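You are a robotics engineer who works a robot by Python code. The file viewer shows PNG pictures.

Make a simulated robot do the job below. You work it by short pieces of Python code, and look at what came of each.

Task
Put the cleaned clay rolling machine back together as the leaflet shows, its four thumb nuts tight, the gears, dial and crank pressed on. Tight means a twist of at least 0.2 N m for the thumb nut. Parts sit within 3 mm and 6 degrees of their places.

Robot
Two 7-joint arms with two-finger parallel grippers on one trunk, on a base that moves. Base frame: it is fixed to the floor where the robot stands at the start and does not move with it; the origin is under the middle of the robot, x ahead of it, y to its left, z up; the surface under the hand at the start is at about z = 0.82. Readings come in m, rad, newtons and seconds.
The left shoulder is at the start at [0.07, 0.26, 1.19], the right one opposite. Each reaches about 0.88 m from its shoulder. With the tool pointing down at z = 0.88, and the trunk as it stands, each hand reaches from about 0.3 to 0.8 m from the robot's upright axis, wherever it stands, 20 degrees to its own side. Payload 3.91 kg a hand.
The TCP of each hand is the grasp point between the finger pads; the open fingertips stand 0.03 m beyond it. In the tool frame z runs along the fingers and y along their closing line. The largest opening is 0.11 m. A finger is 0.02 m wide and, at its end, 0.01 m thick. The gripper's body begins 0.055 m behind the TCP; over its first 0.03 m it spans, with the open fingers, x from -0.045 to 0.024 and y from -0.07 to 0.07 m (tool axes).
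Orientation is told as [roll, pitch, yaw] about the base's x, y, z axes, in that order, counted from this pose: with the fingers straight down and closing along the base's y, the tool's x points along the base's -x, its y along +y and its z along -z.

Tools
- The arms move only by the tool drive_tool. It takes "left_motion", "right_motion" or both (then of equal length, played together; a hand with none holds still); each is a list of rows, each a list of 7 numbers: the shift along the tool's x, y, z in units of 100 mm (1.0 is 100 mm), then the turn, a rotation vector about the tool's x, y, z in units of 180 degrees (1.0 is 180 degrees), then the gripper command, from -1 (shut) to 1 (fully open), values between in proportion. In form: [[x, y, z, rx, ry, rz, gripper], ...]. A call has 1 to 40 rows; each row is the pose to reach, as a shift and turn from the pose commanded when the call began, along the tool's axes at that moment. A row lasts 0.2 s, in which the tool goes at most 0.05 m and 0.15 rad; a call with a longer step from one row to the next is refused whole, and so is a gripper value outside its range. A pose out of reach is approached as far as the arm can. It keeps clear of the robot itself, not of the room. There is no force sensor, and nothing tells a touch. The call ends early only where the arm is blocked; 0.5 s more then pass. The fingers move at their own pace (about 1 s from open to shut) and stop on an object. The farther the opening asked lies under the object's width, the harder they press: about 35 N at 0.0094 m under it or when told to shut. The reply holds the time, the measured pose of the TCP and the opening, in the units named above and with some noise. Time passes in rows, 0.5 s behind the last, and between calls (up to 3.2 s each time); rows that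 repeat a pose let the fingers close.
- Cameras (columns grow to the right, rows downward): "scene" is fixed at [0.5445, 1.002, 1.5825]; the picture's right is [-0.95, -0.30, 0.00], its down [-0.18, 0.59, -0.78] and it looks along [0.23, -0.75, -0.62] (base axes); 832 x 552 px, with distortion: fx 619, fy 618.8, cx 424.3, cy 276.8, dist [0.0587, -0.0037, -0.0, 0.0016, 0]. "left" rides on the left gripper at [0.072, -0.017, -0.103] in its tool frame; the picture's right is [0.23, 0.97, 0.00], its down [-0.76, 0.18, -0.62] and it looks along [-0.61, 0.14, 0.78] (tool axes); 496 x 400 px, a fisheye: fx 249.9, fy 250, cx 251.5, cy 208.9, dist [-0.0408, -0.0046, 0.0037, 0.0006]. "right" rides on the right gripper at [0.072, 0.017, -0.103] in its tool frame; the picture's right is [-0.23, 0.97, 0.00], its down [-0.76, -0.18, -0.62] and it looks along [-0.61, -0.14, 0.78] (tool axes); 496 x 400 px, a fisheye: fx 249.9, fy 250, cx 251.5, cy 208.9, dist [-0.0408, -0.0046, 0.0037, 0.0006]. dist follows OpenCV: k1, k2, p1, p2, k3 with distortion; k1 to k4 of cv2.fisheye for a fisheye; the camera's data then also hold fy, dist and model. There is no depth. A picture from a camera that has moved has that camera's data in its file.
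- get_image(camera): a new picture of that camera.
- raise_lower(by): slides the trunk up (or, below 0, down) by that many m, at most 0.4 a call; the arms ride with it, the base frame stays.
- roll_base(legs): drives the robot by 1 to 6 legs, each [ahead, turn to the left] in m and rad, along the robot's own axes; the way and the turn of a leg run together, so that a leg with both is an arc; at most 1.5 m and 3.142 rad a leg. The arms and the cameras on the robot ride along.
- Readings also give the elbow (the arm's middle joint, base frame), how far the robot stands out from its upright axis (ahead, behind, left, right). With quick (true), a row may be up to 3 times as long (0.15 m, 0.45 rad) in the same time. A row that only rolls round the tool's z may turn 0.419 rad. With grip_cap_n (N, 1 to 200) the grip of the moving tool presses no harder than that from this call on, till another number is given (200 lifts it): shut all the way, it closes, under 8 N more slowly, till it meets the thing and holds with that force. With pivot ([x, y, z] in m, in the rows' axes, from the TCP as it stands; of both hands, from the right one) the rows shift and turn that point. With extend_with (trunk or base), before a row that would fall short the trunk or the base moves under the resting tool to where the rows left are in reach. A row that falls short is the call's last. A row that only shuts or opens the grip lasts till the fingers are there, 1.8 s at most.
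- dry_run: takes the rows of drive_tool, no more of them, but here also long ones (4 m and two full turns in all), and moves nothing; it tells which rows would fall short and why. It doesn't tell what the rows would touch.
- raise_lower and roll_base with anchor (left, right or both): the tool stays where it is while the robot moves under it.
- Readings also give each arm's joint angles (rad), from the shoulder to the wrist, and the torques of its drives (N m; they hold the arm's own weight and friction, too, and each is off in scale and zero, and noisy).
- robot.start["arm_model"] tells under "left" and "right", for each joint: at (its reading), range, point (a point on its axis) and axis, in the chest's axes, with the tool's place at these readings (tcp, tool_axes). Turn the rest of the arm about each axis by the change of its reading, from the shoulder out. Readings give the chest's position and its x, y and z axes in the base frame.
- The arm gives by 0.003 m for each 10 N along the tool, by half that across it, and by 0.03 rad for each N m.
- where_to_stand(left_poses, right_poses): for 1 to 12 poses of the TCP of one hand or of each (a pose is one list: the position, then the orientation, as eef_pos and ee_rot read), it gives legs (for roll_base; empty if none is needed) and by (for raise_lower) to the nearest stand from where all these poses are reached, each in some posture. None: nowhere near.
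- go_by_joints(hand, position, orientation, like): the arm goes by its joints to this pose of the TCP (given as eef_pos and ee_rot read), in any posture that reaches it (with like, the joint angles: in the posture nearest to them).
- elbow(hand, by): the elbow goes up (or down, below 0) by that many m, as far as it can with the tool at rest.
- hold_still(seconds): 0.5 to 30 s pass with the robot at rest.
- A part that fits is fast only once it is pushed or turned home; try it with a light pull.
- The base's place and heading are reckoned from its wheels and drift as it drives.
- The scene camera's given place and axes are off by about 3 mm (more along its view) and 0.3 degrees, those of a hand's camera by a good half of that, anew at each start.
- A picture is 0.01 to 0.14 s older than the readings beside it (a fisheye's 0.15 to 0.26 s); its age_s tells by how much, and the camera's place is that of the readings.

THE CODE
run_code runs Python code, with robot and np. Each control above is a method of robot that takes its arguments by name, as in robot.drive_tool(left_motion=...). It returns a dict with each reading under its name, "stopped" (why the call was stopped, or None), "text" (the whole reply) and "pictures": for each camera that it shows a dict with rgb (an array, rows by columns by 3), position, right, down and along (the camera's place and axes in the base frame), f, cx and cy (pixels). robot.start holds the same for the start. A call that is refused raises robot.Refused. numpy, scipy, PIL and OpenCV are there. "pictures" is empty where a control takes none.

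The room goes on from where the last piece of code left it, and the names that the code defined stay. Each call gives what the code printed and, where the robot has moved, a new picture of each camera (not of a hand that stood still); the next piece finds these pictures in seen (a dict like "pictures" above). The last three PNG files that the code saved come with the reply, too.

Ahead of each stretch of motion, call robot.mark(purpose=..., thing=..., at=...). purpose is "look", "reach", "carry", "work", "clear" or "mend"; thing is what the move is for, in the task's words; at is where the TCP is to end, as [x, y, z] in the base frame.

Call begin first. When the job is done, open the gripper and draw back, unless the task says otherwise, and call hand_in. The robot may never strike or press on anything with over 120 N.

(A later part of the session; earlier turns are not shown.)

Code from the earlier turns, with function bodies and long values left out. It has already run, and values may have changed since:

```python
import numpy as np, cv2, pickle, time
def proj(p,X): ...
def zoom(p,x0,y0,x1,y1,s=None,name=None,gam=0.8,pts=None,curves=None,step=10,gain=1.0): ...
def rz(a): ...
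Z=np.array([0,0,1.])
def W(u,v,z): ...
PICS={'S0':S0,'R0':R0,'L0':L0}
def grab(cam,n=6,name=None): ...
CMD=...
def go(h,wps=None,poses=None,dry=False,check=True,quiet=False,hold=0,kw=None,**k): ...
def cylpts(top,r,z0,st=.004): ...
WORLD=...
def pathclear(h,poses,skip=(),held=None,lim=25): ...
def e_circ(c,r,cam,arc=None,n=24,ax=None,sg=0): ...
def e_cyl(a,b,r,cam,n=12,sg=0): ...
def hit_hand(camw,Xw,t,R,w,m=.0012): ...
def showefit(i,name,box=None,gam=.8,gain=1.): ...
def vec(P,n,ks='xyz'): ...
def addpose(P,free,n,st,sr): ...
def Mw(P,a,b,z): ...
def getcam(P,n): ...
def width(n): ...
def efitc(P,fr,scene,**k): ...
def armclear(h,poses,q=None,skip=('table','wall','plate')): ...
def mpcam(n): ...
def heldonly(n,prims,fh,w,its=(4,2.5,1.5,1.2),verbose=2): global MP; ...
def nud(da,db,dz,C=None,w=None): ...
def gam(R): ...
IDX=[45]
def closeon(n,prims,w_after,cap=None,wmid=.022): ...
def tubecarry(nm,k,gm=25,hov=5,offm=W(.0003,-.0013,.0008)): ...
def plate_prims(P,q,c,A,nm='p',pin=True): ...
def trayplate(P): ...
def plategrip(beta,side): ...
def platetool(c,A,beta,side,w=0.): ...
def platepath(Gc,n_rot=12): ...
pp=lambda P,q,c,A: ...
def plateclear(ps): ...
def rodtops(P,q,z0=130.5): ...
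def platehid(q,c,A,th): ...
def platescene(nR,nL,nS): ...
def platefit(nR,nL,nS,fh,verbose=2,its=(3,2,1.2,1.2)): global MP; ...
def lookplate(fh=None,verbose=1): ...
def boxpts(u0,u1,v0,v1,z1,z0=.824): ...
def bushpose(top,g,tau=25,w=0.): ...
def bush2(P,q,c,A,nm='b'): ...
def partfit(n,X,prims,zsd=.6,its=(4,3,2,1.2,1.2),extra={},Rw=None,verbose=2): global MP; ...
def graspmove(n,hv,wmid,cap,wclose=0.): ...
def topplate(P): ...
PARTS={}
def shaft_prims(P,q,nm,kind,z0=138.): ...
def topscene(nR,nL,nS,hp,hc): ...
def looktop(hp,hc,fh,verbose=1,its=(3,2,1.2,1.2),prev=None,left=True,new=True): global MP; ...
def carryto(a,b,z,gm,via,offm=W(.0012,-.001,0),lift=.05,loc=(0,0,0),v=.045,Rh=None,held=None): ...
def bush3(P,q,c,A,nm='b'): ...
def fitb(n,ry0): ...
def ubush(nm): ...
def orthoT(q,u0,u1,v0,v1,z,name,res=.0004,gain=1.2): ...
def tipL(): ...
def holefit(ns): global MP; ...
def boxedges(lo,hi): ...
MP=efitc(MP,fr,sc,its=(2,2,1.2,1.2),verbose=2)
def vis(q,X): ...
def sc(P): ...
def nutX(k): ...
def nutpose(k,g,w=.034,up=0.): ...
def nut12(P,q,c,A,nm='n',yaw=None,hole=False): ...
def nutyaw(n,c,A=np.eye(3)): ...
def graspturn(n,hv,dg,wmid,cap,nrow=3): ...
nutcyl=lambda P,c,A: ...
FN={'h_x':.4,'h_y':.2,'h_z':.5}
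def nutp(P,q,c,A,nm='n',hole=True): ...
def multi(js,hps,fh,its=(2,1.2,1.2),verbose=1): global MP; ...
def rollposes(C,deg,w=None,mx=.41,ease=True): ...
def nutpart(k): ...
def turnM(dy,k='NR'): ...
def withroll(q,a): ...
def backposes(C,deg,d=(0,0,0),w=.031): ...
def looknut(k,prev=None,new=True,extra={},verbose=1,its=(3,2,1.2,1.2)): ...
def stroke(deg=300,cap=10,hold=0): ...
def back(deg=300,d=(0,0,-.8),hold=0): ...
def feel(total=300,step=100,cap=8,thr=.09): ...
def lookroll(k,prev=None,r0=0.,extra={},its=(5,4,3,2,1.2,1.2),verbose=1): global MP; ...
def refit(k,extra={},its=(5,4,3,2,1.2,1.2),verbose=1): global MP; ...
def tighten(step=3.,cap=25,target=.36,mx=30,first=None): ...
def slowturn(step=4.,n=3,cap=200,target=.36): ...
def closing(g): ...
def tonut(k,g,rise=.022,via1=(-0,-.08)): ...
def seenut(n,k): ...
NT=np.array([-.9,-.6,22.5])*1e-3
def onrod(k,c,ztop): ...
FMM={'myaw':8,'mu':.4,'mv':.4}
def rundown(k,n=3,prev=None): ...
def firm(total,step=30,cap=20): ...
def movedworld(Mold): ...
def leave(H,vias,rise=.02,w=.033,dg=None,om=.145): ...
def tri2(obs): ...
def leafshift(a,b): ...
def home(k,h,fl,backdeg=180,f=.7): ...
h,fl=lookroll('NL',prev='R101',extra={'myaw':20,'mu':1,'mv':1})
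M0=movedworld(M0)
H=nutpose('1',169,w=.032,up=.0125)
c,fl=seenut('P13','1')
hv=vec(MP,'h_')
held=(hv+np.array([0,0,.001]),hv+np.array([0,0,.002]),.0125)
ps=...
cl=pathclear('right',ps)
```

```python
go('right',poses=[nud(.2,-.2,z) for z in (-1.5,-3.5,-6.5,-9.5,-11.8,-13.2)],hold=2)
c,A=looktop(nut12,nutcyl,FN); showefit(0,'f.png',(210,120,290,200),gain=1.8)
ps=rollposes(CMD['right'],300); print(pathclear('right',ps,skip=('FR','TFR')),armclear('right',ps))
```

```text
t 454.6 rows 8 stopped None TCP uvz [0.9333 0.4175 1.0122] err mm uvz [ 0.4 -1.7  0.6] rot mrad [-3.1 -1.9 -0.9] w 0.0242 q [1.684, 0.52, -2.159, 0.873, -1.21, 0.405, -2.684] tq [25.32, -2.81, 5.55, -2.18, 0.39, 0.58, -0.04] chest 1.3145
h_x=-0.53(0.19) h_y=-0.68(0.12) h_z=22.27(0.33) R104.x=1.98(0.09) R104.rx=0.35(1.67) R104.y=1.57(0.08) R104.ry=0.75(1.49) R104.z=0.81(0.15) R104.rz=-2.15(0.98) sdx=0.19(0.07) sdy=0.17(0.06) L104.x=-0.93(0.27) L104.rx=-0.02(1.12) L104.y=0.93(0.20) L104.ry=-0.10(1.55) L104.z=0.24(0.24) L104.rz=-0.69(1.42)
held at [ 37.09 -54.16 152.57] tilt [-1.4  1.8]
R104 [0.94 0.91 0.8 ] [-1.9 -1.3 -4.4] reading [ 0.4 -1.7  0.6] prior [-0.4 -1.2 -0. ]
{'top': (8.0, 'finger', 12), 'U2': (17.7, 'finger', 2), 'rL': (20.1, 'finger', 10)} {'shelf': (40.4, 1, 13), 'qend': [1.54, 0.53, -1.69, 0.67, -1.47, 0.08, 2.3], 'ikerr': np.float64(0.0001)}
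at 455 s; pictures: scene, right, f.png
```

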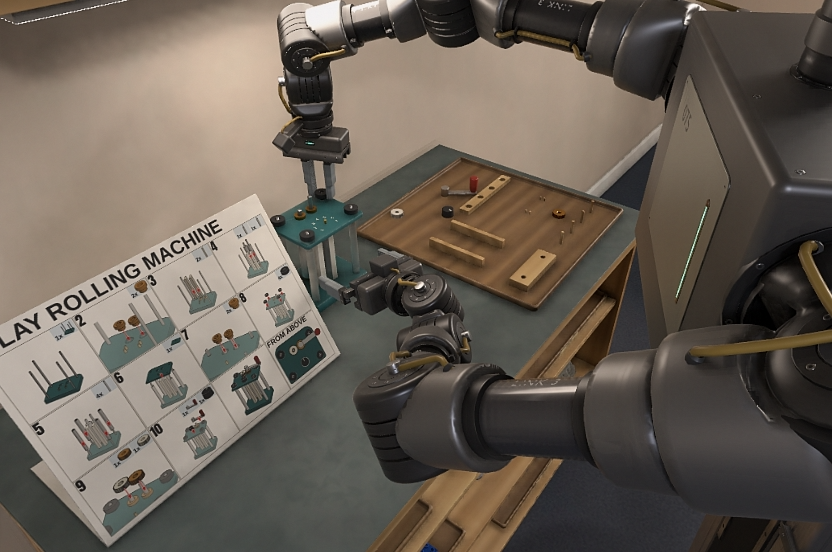

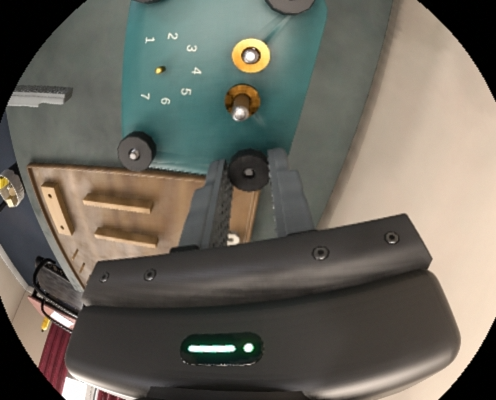

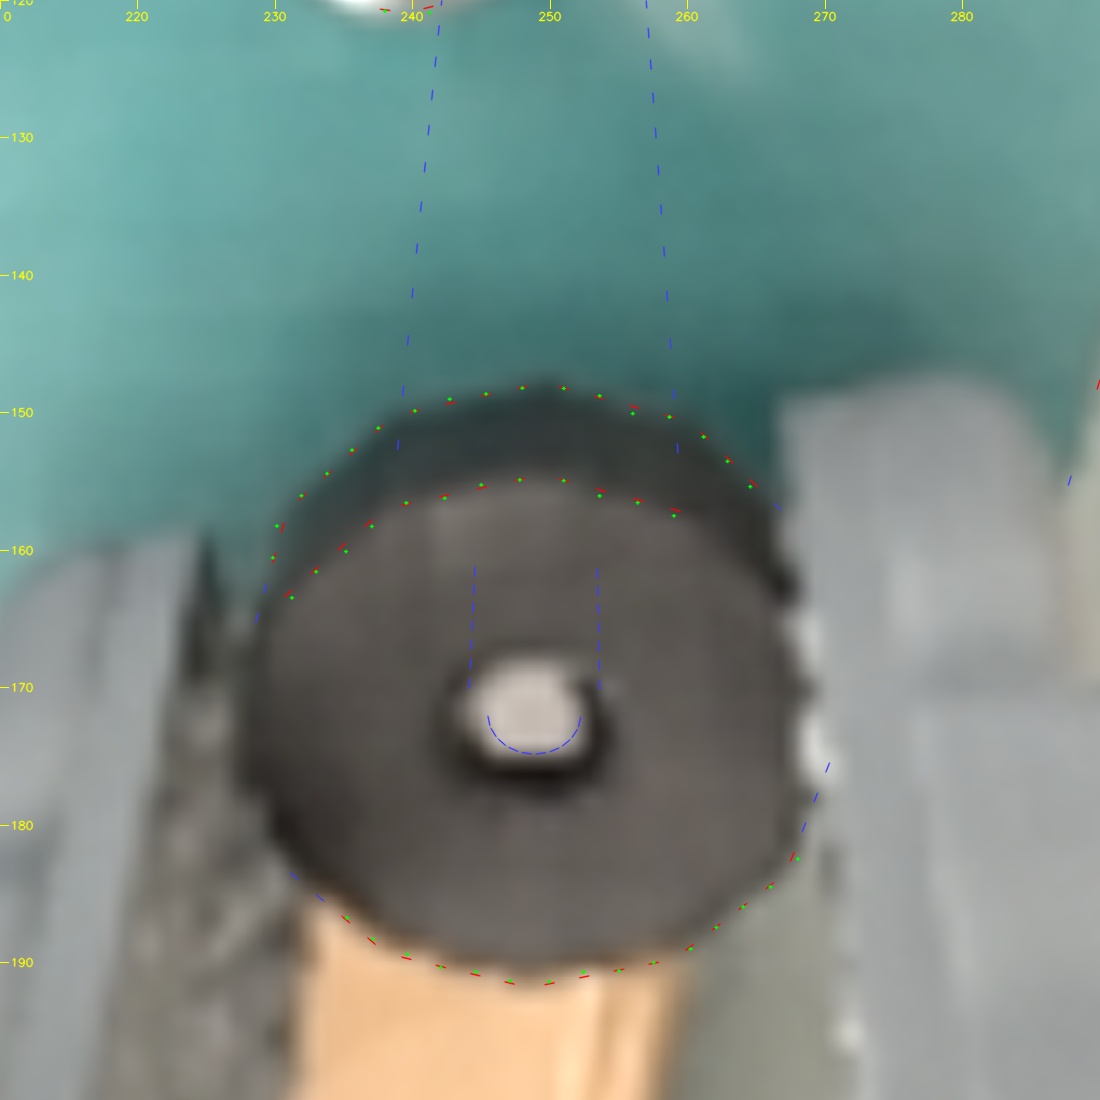

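```python
robot.mark(purpose='work',thing='thumb nut',at=CMD['right'][0].round(4).tolist())
q_=getcam(MP,'R104'); MP.update(NFRa=37.,NFRb=-54.,NFRz=151.7,NFRy=float(np.degrees(np.arctan2(q_['T'][1][1,1],q_['T'][1][0,1]))))
C=nud(0,-.45,-.4); C=(C[0],C[1]@rz(.12),C[2])
go('right',poses=[C]+rollposes(C,300-np.degrees(.12)))
back(d=(0,0,-.2),hold=2)
PARTS['NFR']=nutpart('FR')
h,fl=looknut('FR',prev='R104',extra=FMM)
if MP['NFRz']<152.15 and np.hypot(h[0]+.6,h[1]+.55)<1.2:
    h,fl=rundown('FR',prev='R105')
showefit(0,'f.png',gain=1.2)
```

```text
t 458.1 rows 15 stopped None TCP uvz [0.9329 0.4182 1.0102] err mm uvz [-0.  -0.6 -1. ] rot mrad [-0.2 -4.6 -5.1] w 0.0243 q [1.623, 0.525, -2.007, 0.801, -1.297, 0.307, 2.463] tq [25.5, -2.14, 5.12, -1.15, -0.42, 0.72, 0.03] chest 1.321
t 462.1 rows 17 stopped None TCP uvz [0.9327 0.4185 1.0103] err mm uvz [-0.2 -0.2 -0.7] rot mrad [2.5 0.3 2.1] w 0.0304 q [1.716, 0.51, -2.313, 0.932, -1.073, 0.487, -2.587] tq [25.55, -2.18, 4.16, -3.36, -0.34, 0.27, -0.02] chest 1.3238
NFRa=36.97(0.10) NFRb=-54.05(0.13) NFRz=151.50(0.26) NFRy=5.73(2.18) myaw=-40.06(1.47) mu=898.81(0.33) mv=474.36(0.33) R105.x=0.76(0.35) R105.rx=0.03(1.67) R105.y=1.02(0.34) R105.ry=0.37(1.46) R105.z=-0.16(0.15) R105.rz=0.91(1.42) sdx=0.28(0.20) sdy=0.08(0.12) L105.x=-0.89(0.41) L105.rx=-0.08(1.12) L105.y=1.19(0.38) L105.ry=0.31(1.56) L105.z=0.16(0.24) L105.rz=-0.53(1.50)
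R105 [-0.34  1.7  -0.54] [ 3.  -0.7  3.2] reading [-0.2 -0.2 -0.7] prior [-0.7  0.5 -0.4]
nut z 151.5 in tool [-1.82  0.3  21.4 ] flat-closing 2.3 gamma 292
at 462 s; pictures: scene, right, f.png
```

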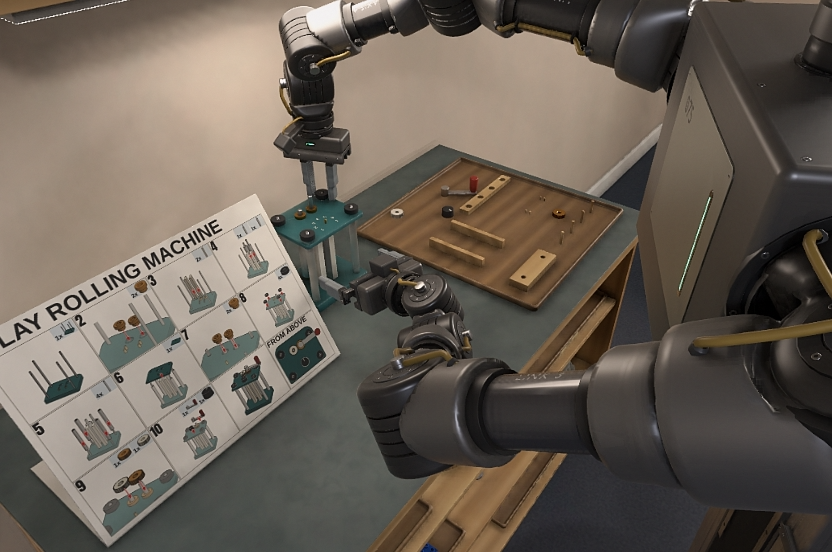

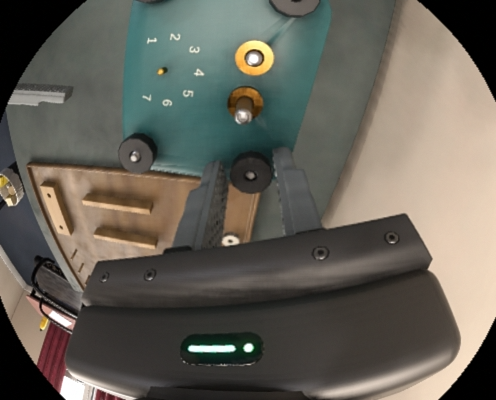

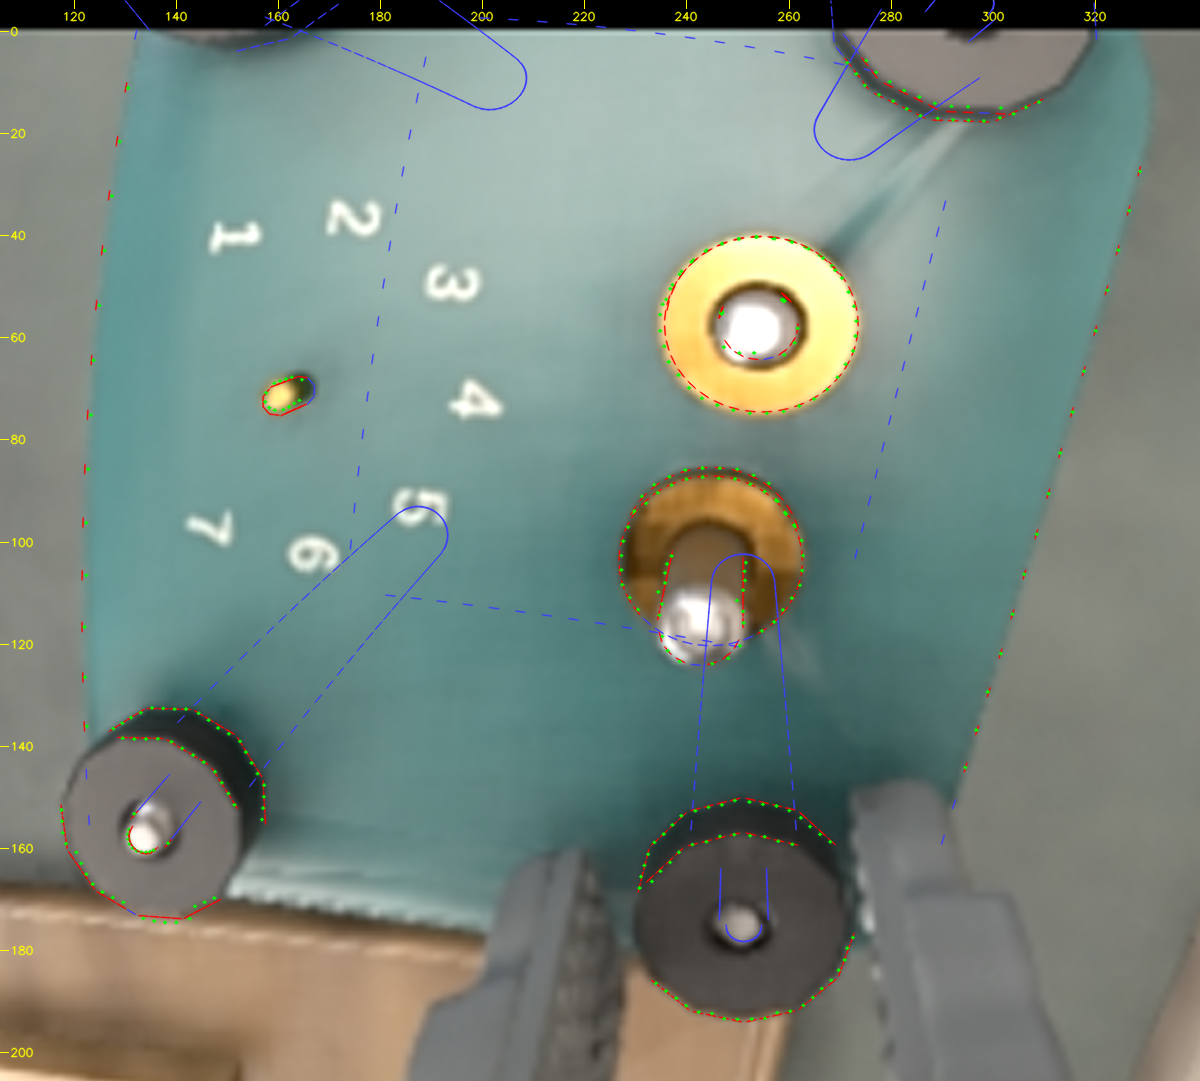

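```python
C=CMD['right']; d=C[1]@np.array([(h[0]+.6)*.7,(h[1]+.55)*.7,0])*1e-3; A_=(C[0]+d,C[1],C[2]); S=(A_[0],A_[1],0.)
go('right',poses=[A_,S]+rollposes(S,300),kw=dict(grip_cap_n=10)); back(d=(0,0,-.8)); MP['NFRz']-=.83
h,fl=rundown('FR',n=2,prev='R105'); showefit(0,'f.png',(200,120,300,210),gain=1.6)
print(armclear('right',[CMD['right']]))
```

```text
t 466.3 rows 16 stopped None TCP uvz [0.9336 0.418  1.0099] err mm uvz [-0.2 -0.2 -1.1] rot mrad [-0.5  0.5 -6.1] w 0.0249 q [1.635, 0.527, -2.019, 0.806, -1.3, 0.323, 2.464] tq [25.96, -1.63, 5.26, -1.98, -0.31, 0.41, -0.15] chest 1.3144
t 470.0 rows 15 stopped None TCP uvz [0.9334 0.4174 1.0105] err mm uvz [-0.4 -0.8  0.3] rot mrad [-0.1  1.4  1.1] w 0.0313 q [1.742, 0.504, -2.349, 0.948, -1.059, 0.511, -2.569] tq [25.23, -2.28, 4.37, -3.74, -0.37, 0.19, -0.01] chest 1.3163
t 474.3 rows 15 stopped None TCP uvz [0.9344 0.4178 1.0105] err mm uvz [ 0.6 -0.3  0.3] rot mrad [-1.2  2.6 -2.1] w 0.0247 q [1.649, 0.518, -2.08, 0.815, -1.267, 0.367, 2.485] tq [28.16, -1.38, 5.34, -2.87, 0.07, -0.01, -0.02] chest 1.3161
t 478.0 rows 15 stopped None TCP uvz [0.9346 0.4187 1.0097] err mm uvz [0.8 0.6 0.3] rot mrad [ 1.2  0.9 -1.9] w 0.0311 q [1.716, 0.506, -2.292, 0.909, -1.103, 0.487, -2.611] tq [25.88, -1.27, 3.97, -2.7, -0.31, 0.16, -0.12] chest 1.316
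t 482.4 rows 15 stopped None TCP uvz [0.9344 0.4184 1.0085] err mm uvz [ 0.6  0.2 -0.9] rot mrad [-0.2  2.4 -1.1] w 0.025 q [1.627, 0.522, -2.009, 0.789, -1.306, 0.318, 2.45] tq [25.25, -1.62, 4.44, -1.62, -0.78, 0.54, -0.11] chest 1.3157
t 486.3 rows 17 stopped None TCP uvz [0.9335 0.4168 1.0104] err mm uvz [-0.2 -1.3  1.8] rot mrad [2.1 1.2 2.1] w 0.0306 q [1.71, 0.51, -2.274, 0.906, -1.119, 0.475, -2.623] tq [25.74, -1.23, 4.56, -2.95, -0.37, 0.06, -0.03] chest 1.3168
NFRa=36.92(0.10) NFRb=-54.10(0.13) NFRz=148.87(0.26) NFRy=4.29(2.18) myaw=-29.07(1.46) mu=899.08(0.33) mv=473.90(0.33) R106.x=0.83(0.35) R106.rx=0.21(1.64) R106.y=1.70(0.34) R106.ry=0.94(1.47) R106.z=-0.15(0.14) R106.rz=0.01(1.41) sdx=-0.21(0.20) sdy=-0.01(0.12) L106.x=-1.69(0.41) L106.rx=0.02(1.14) L106.y=0.20(0.38) L106.ry=0.33(1.57) L106.z=-0.37(0.24) L106.rz=-0.49(1.50)
R106 [-0.48  1.57  0.86] [1.9 2.7 2.3] reading [-0.2 -1.3  1.8] prior [-0.7 -0.3  1. ]
nut z 148.87 in tool [-1.34  0.68 23.02] flat-closing 0.9 gamma 292
{'shelf': (57.7, 1, 0), 'qend': [1.71, 0.51, -2.27, 0.9, -1.12, 0.47, -2.62], 'ikerr': np.float64(0.0)}
at 486 s; pictures: scene, f.png
```

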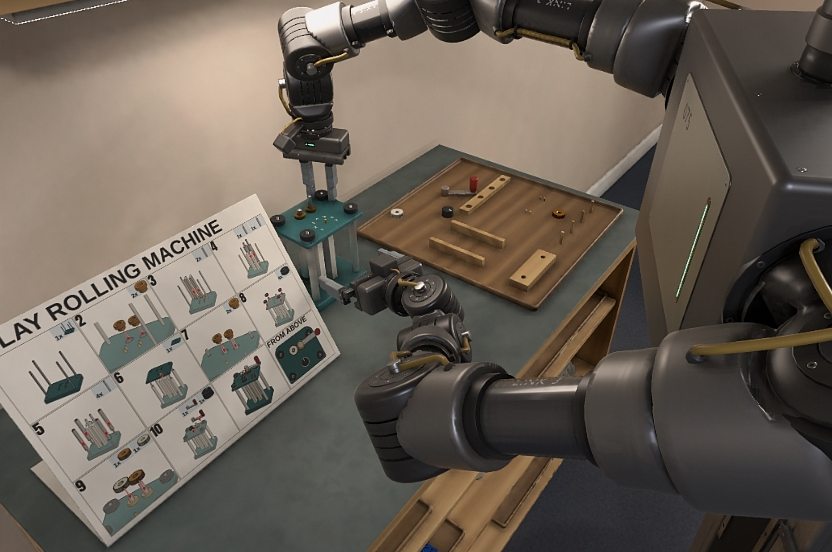

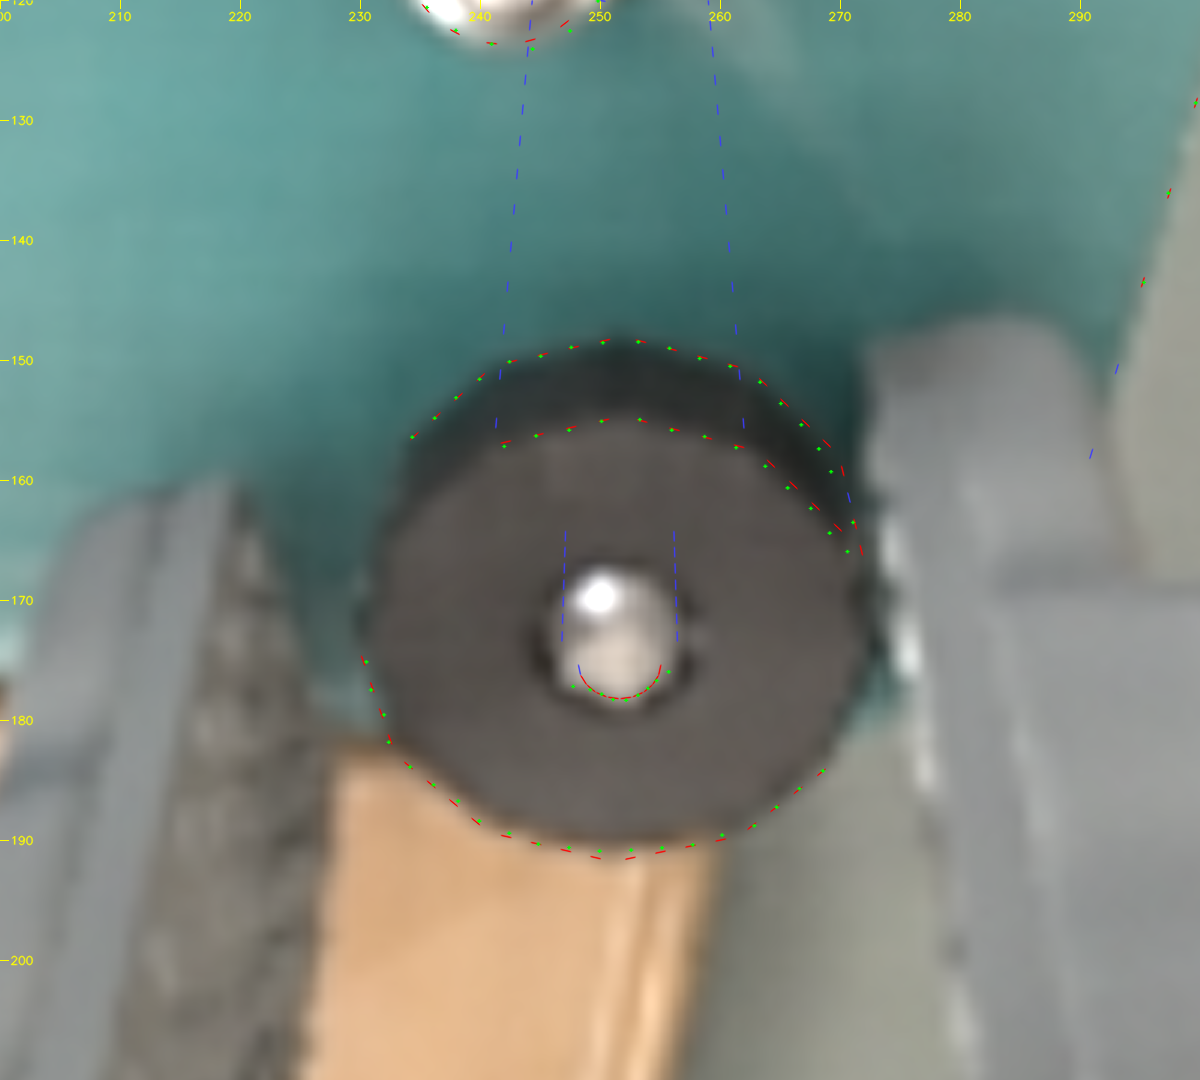

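```python
home('FR',h,fl,f=.35)
MP['NFRz']=148.4; MP['NFRy']=float(np.degrees(np.arctan2(CMD['right'][1][1,1],CMD['right'][1][0,1]))+6)
h,fl=lookroll('FR',prev='R106',extra={'myaw':20,'mu':1,'mv':1}); print(nutyaw('R%d'%IDX[0],Mw(MP,37,-54,MP['NFRz']))); showefit(0,'f.png',gain=1.4)
```

```text
t 490.7 rows 15 stopped None TCP uvz [0.9341 0.4174 1.0078] err mm uvz [-0.2 -0.7 -0. ] rot mrad [-2.5  4.8 -0.7] w 0.0245 q [1.627, 0.52, -2.014, 0.787, -1.306, 0.323, 1.925] tq [25.69, -0.11, 4.66, -2.08, -0.68, 0.15, -0.04] chest 1.3132
t 494.4 rows 10 stopped None TCP uvz [0.9343 0.4182 1.0088] err mm uvz [0.1 0.2 1.3] rot mrad [ 1.2  0.9 -2.1] w 0.0313 q [1.714, 0.506, -2.279, 0.897, -1.121, 0.485, -1.054] tq [25.18, -1.93, 3.97, -3.07, -0.22, 0.16, -0.09] chest 1.3125
t 497.6 rows 11 stopped None TCP uvz [0.9349 0.4192 1.0074] err mm uvz [ 0.6  1.1 -0.1] rot mrad [0.8 0.1 0.6] w 0.0249 q [1.635, 0.524, -2.037, 0.803, -1.286, 0.335, 0.723] tq [24.37, -0.74, 3.76, -1.93, -0.98, 0.27, 0.08] chest 1.3159
t 498.9 turned 6 tq 0.14 lag mrad 3.3 w 0.0247 j7 0.805
t 499.9 turned 12 tq 0.18 lag mrad 1.0 w 0.0245 j7 0.892
t 501.0 turned 18 tq 0.14 lag mrad 1.8 w 0.0246 j7 1.066
t 501.7 turned 24 tq 0.41 lag mrad 12.5 w 0.0245 j7 1.143
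NFRa=36.96(0.13) NFRb=-54.09(0.13) NFRz=148.42(0.32) NFRy=143.98(2.96) sdx=0.22(0.31) sdy=0.10(0.18) myaw=-34.50(2.09) mu=899.70(0.56) mv=473.78(0.55) R107.x=-0.06(0.56) R107.rx=1.56(1.10) R107.y=-0.36(0.56) R107.ry=-1.13(1.19) R107.z=-0.64(0.20) R107.rz=22.43(2.64) L107.x=-1.08(0.60) L107.rx=0.53(1.18) L107.y=1.09(0.59) L107.ry=0.33(1.58) L107.z=0.06(0.24) L107.rz=0.07(1.61)
R107 [-0.33 -0.56  0.53] [ 5.7 -0.4 34.1] reading [0.2 0.1 1.1] prior [-0.4 -0.2  1.2]
nut z 148.42 in tool [-1.05 -0.43 22.05] flat-closing 2.8 gamma 68
flats [(np.float64(-5.6), np.float64(0.1)), (np.float64(0.5), np.float64(0.07)), (np.float64(-5.8), np.float64(0.1))]
-4.25315128931305
at 502 s; pictures: scene, right, f.png
```

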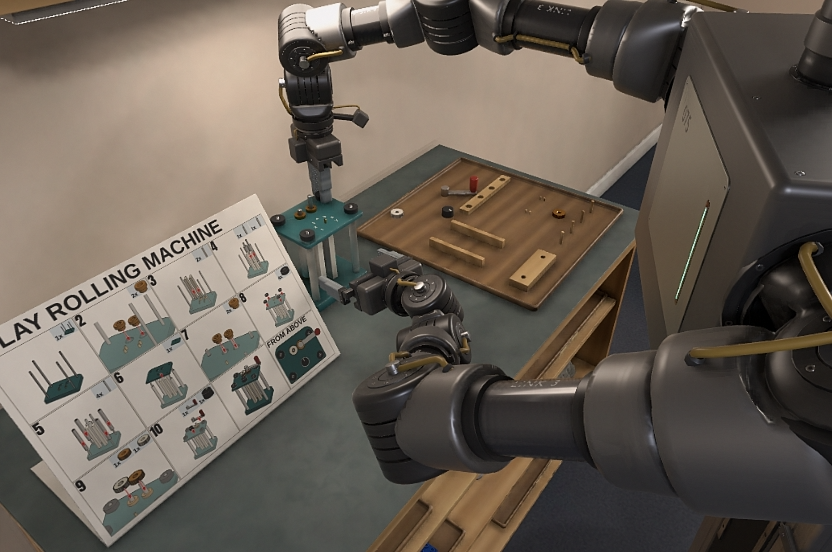

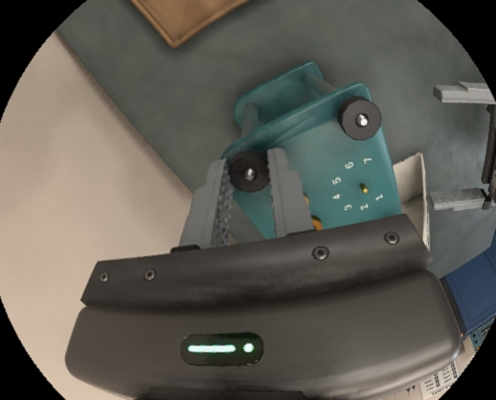

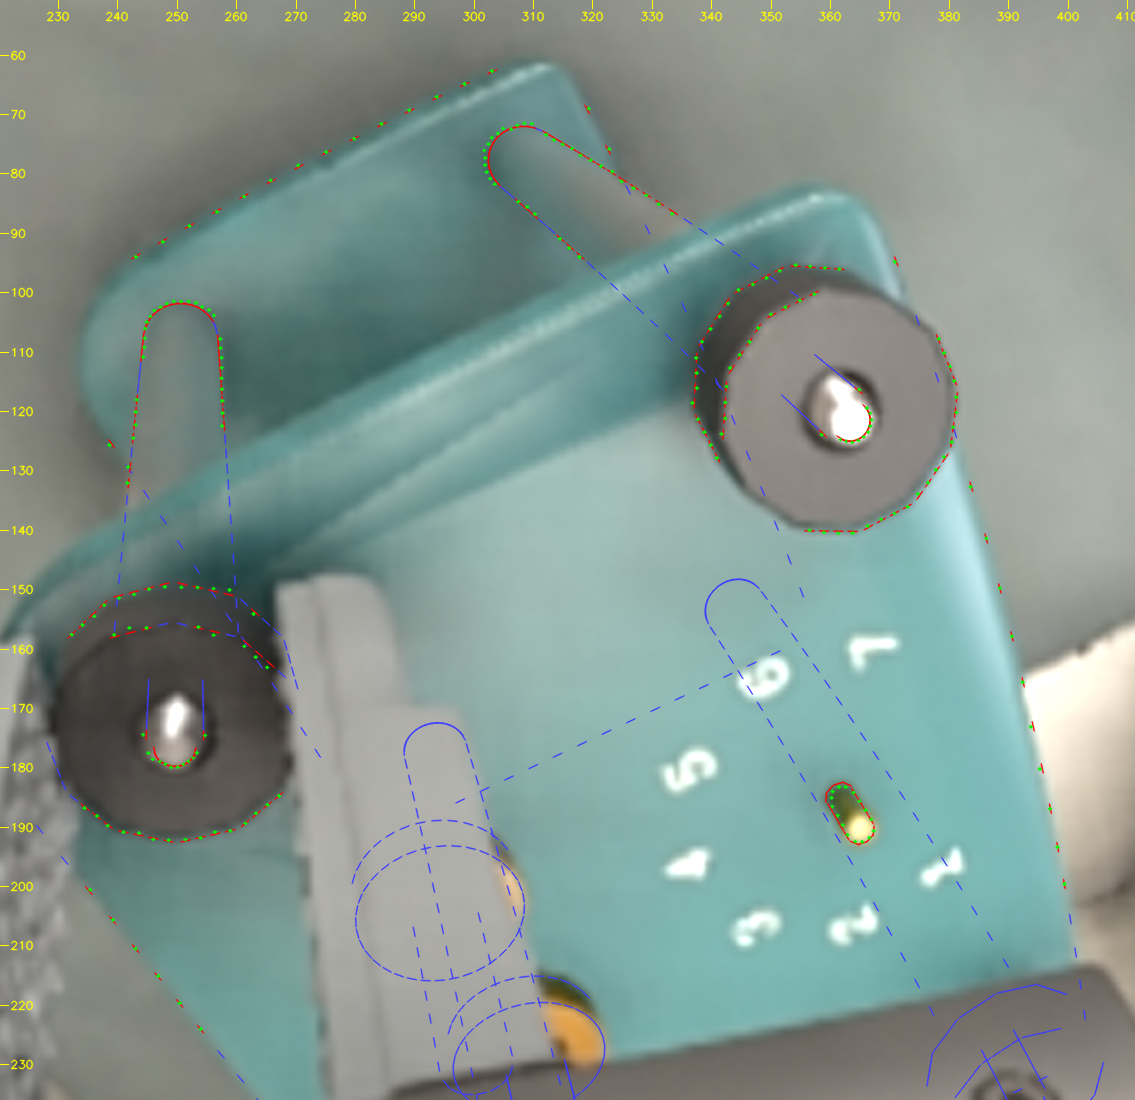

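```python
MP.update(NFRz=148.4,NFRa=37.,NFRb=-54.); M0=movedworld(M0); WORLD['NFR']=cylpts(Mw(MP,37,-54,148.4),.013,Mw(MP,0,0,136)[2])
orthoT(getcam(MP,'P11'),.912,.956,.175,.22,.8335,'a.png',res=.00005,gain=1.0)
q=getcam(MP,'P8'); zoom(q,425,20,490,90,name='b.png')
zoom(grab('scene',16),85,455,175,545,name='c.png')
```

```text
at 502 s; pictures: a.png, b.png, c.png
```

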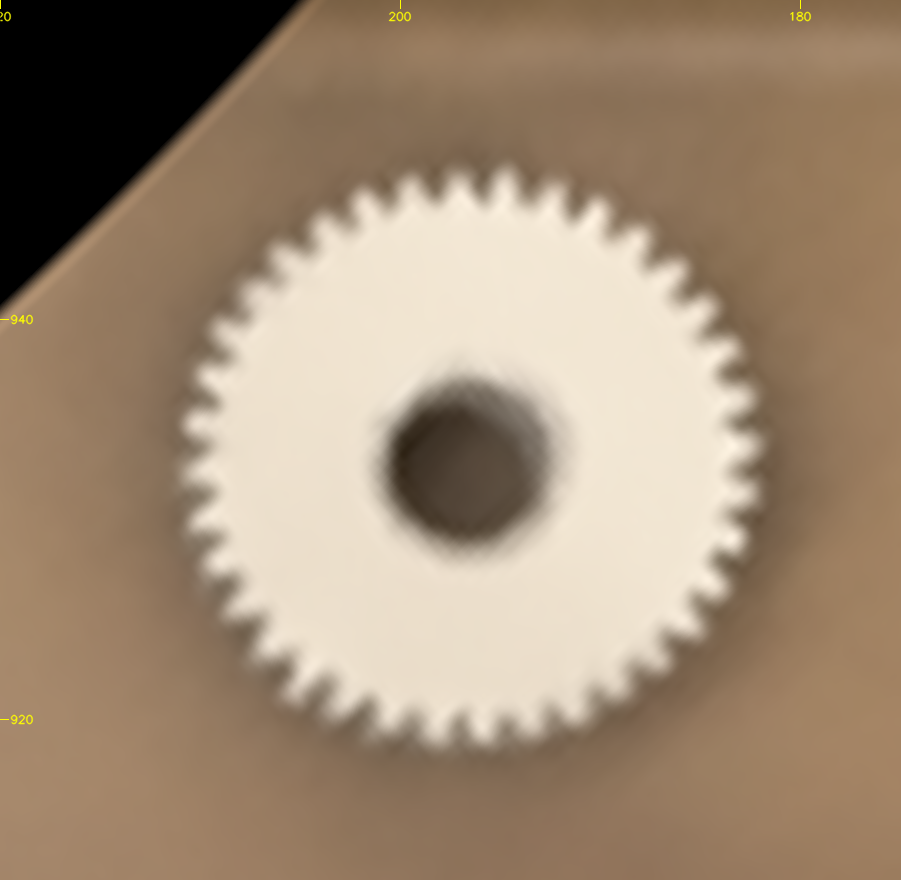

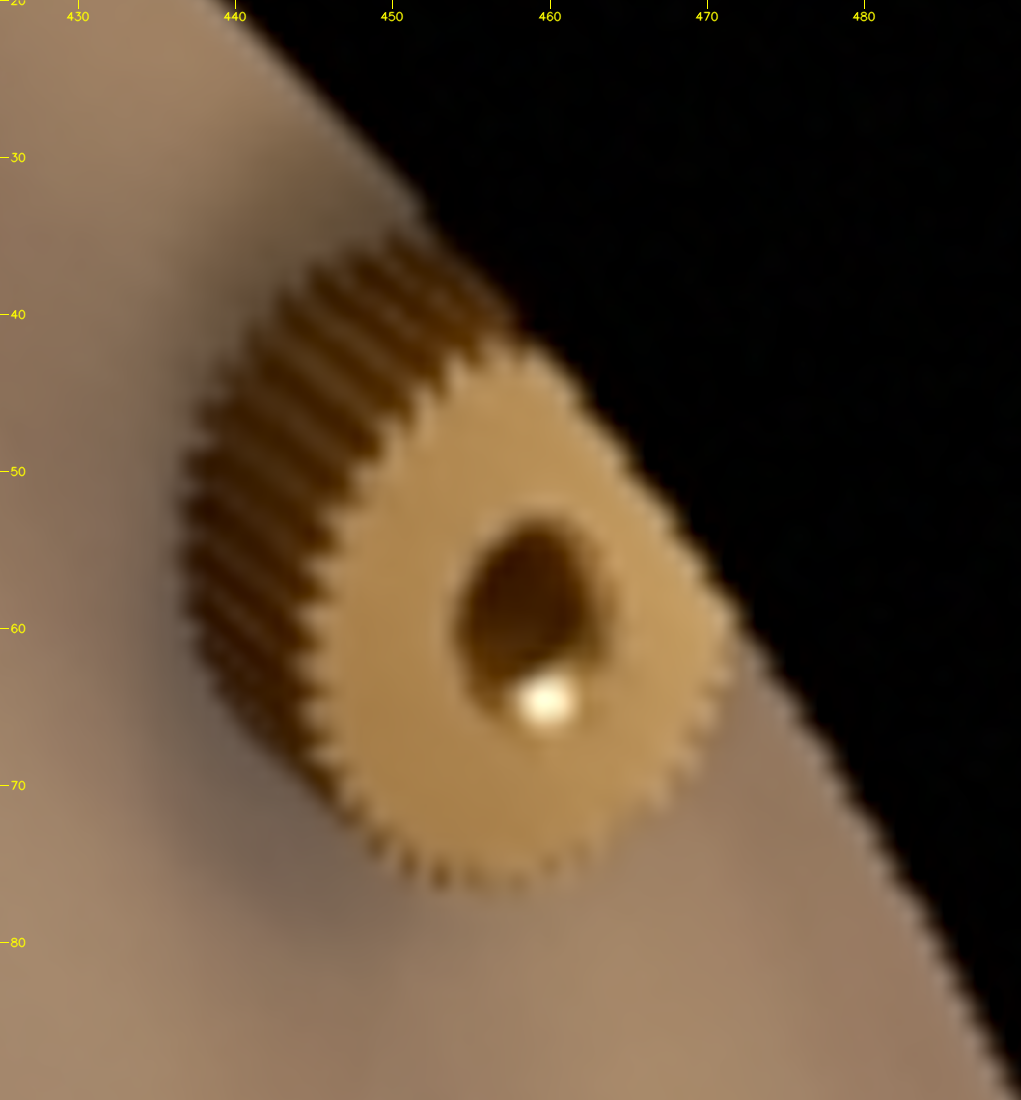

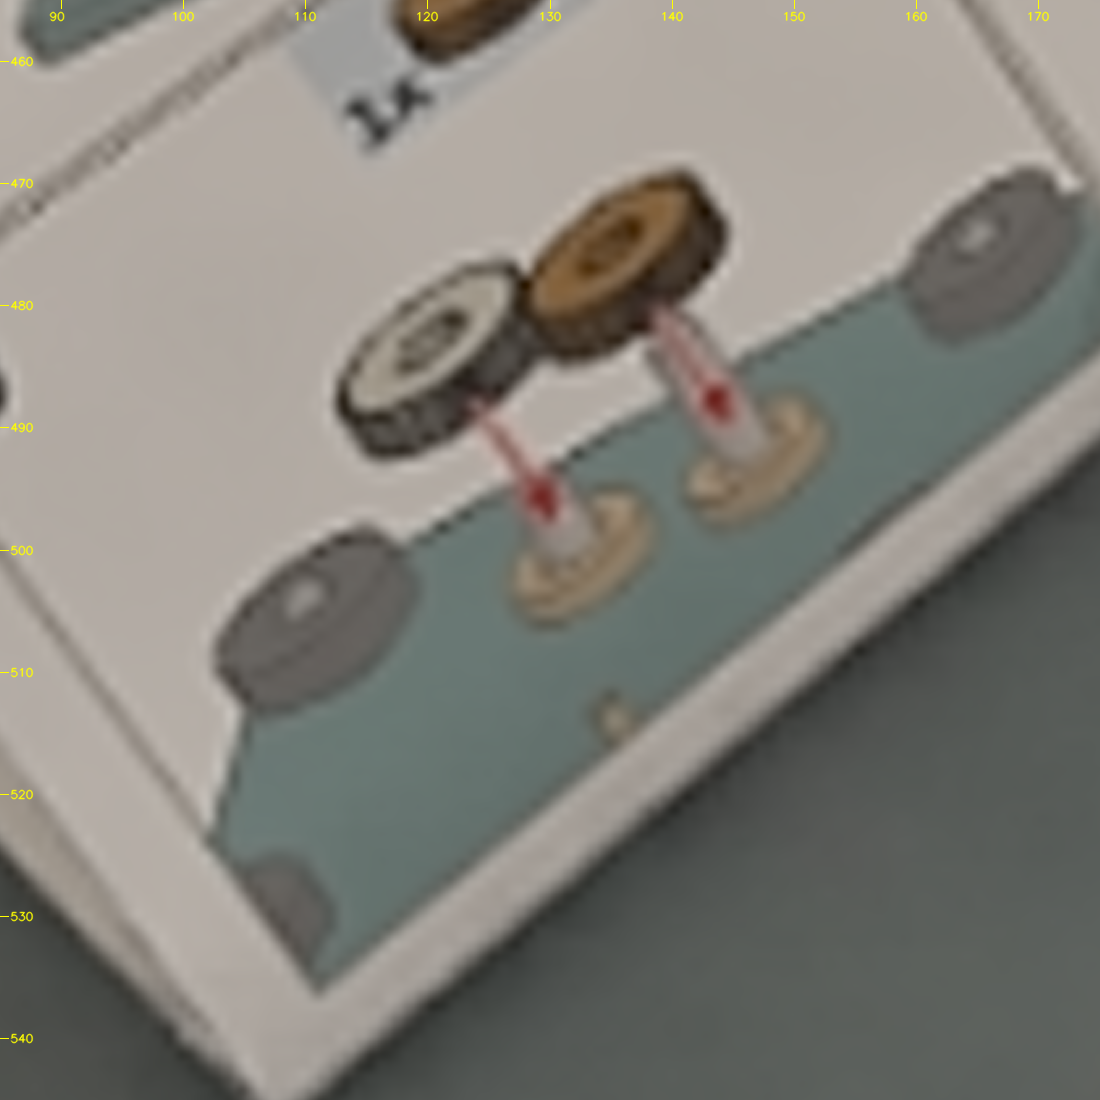

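```python
MP.update(gR=14.1,gH=8.,gr=4.3,gz=833.,gBu=637.8,gBv=-13.3,gWu=933.2,gWv=196.8,gRb=14.3)
def gearp(P,q,c,A,nm='g',hole=True):
    cam=q['position']; z=A[:,2]*1e-3; h=(cam-c)@A[:,2]; pr={}; r=P['gR']*1e-3
    if h>.02:
        pr[nm+'top']=e_circ(c,r,cam,None,80,A); pr[nm+'bot']=e_circ(c-z*P['gH'],P['gRb']*1e-3,cam,[115,245],80,A)
        if hole and q['cam']=='right': pr[nm+'hole']=e_circ(c,P['gr']*1e-3,cam,None,24,A)
    else:
        pr[nm+'side']=e_cyl(c-z*1.5,c-z*(P['gH']-1.5),P['gRb']*1e-3,cam,4)
    return pr
gX=lambda P,k:W(P['g%su'%k]*1e-3,P['g%sv'%k]*1e-3,P['gz']*1e-3)
cand=[k for k in PICS if PICS[k]['cam']=='right' and k not in('R0','R80')]
GV={k:[n for n in cand if vis(mpcam(n),gX(MP,k)) and np.linalg.norm(getcam(MP,n)['position']-gX(MP,k))<.27 and np.hypot(*(proj(getcam(MP,n),gX(MP,k))-[251,209]))<235] for k in 'BW'}; print(GV)
NS=[(n,k) for k in 'BW' for n in GV[k]]
def sc(P):
    out=[]
    for n,k in NS:
        q=getcam(P,n); out.append((q,gearp(P,q,gX(P,k),np.eye(3)),lambda nm,Y,q=q,n=n:hit_hand(q['position'],Y,*q['T'],width(n),.003)))
    return out
fr={'gBu':4,'gBv':4,'gWu':4,'gWv':4,'gz':3,'gR':.5,'gRb':.5,'gH':1.5,'gr':.5}
for n,k in NS: addpose(MP,fr,n,1,2)
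MP2=efitc(MP,fr,sc,its=(4,3,2,1.5,1.5),verbose=2); showefit(0,'f.png'); showefit(len(NS)-1,'g.png')
```

```text
{'B': ['R42', 'R43', 'P1', 'P1c', 'P2', 'P2c', 'P3', 'P3c'], 'W': ['R2', 'R3', 'R9', 'P11', 'P11c']}
gBu=640.19(0.74) gBv=-12.70(0.54) gWu=933.72(0.52) gWv=197.07(0.48) gz=832.22(0.77) gR=13.69(0.07) gRb=13.86(0.12) gH=8.47(0.21) gr=4.27(0.05) R42.x=-0.03(0.69) R42.rx=-0.06(1.92) R42.y=0.44(0.56) R42.ry=-0.05(1.95) R42.z=0.62(0.80) R42.rz=0.04(1.97) R43.x=0.40(0.68) R43.rx=-0.04(1.92) R43.y=0.31(0.55) R43.ry=-0.26(1.95) R43.z=0.60(0.79) R43.rz=0.20(1.97) P1.x=-0.60(0.64) P1.rx=-0.04(1.93) P1.y=-0.03(0.45) P1.ry=0.48(1.94) P1.z=-0.33(0.65) P1.rz=-0.13(1.99) P1c.x=0.47(0.64) P1c.rx=-0.03(1.93) P1c.y=0.29(0.46) P1c.ry=-0.27(1.93) P1c.z=0.70(0.66) P1c.rz=0.15(1.99) P2.x=0.11(0.70) P2.rx=-0.44(1.95) P2.y=-0.81(0.52) P2.ry=0.15(1.93) P2.z=-0.25(0.70) P2.rz=-0.20(1.99) P2c.x=0.21(0.70) P2c.rx=-0.42(1.95) P2c.y=-0.77(0.53) P2c.ry=0.08(1.93) P2c.z=-0.21(0.71) P2c.rz=-0.18(1.99) P3.x=-0.07(0.75) P3.rx=-0.05(1.94) P3.y=0.15(0.61) P3.ry=0.21(1.92) P3.z=-0.10(0.69) P3.rz=0.06(1.98) P3c.x=-0.65(0.75) P3c.rx=0.20(1.94) P3c.y=0.43(0.61) P3c.ry=0.51(1.92) P3c.z=-0.29(0.69) P3c.rz=0.24(1.98) R2.x=-0.48(0.56) R2.rx=0.07(1.96) R2.y=-0.84(0.50) R2.ry=0.38(1.97) R2.z=-1.00(0.75) R2.rz=-0.26(1.98) R3.x=-0.39(0.57) R3.rx=0.33(1.97) R3.y=-0.42(0.50) R3.ry=0.09(1.98) R3.z=-0.74(0.64) R3.rz=-0.17(1.98) R9.x=-0.29(0.62) R9.rx=0.07(1.96) R9.y=0.72(0.79) R9.ry=0.28(1.97) R9.z=0.04(0.79) R9.rz=0.18(1.98) P11.x=0.65(0.50) P11.rx=0.02(1.99) P11.y=0.32(0.51) P11.ry=-0.27(1.97) P11.z=0.44(0.68) P11.rz=0.12(1.98) P11c.x=0.47(0.50) P11c.rx=0.00(1.99) P11c.y=0.22(0.51) P11c.ry=-0.30(1.97) P11c.z=0.61(0.65) P11c.rz=0.08(1.98)
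   gtop:39/0.34/0.62 gbot:9/0.13/0.84
   gtop:37/0.13/0.42 gbot:10/-0.08/0.38 ghole:1/-0.65/0.65
   gtop:80/0.02/0.26 gbot:28/0.05/0.19 ghole:24/-0.30/0.37
   gtop:80/0.03/0.25 gbot:28/0.02/0.20 ghole:24/-0.22/0.47
   gtop:51/0.00/0.19 gbot:18/-0.04/0.16 ghole:24/-0.15/0.28
   gtop:50/0.00/0.16 gbot:16/-0.08/0.14 ghole:20/-0.10/0.29
   gtop:60/0.01/0.24 gbot:19/-0.06/0.18 ghole:16/-0.34/0.37
   gtop:49/0.00/0.11 gbot:16/0.07/0.21 ghole:18/-0.03/0.28
   gtop:80/-0.21/0.44 gbot:28/-0.04/0.46 ghole:24/0.23/0.24
   gtop:80/-0.09/0.46 gbot:25/0.19/0.57 ghole:24/-0.09/0.57
   gtop:43/-0.10/0.20 gbot:15/0.14/0.51 ghole:15/0.56/0.56
   gtop:72/-0.02/0.70 gbot:24/0.40/0.57 ghole:24/0.09/0.18
   gtop:68/0.11/0.75 gbot:25/0.13/0.66 ghole:24/0.04/0.16
at 502 s; pictures: f.png, g.png
```

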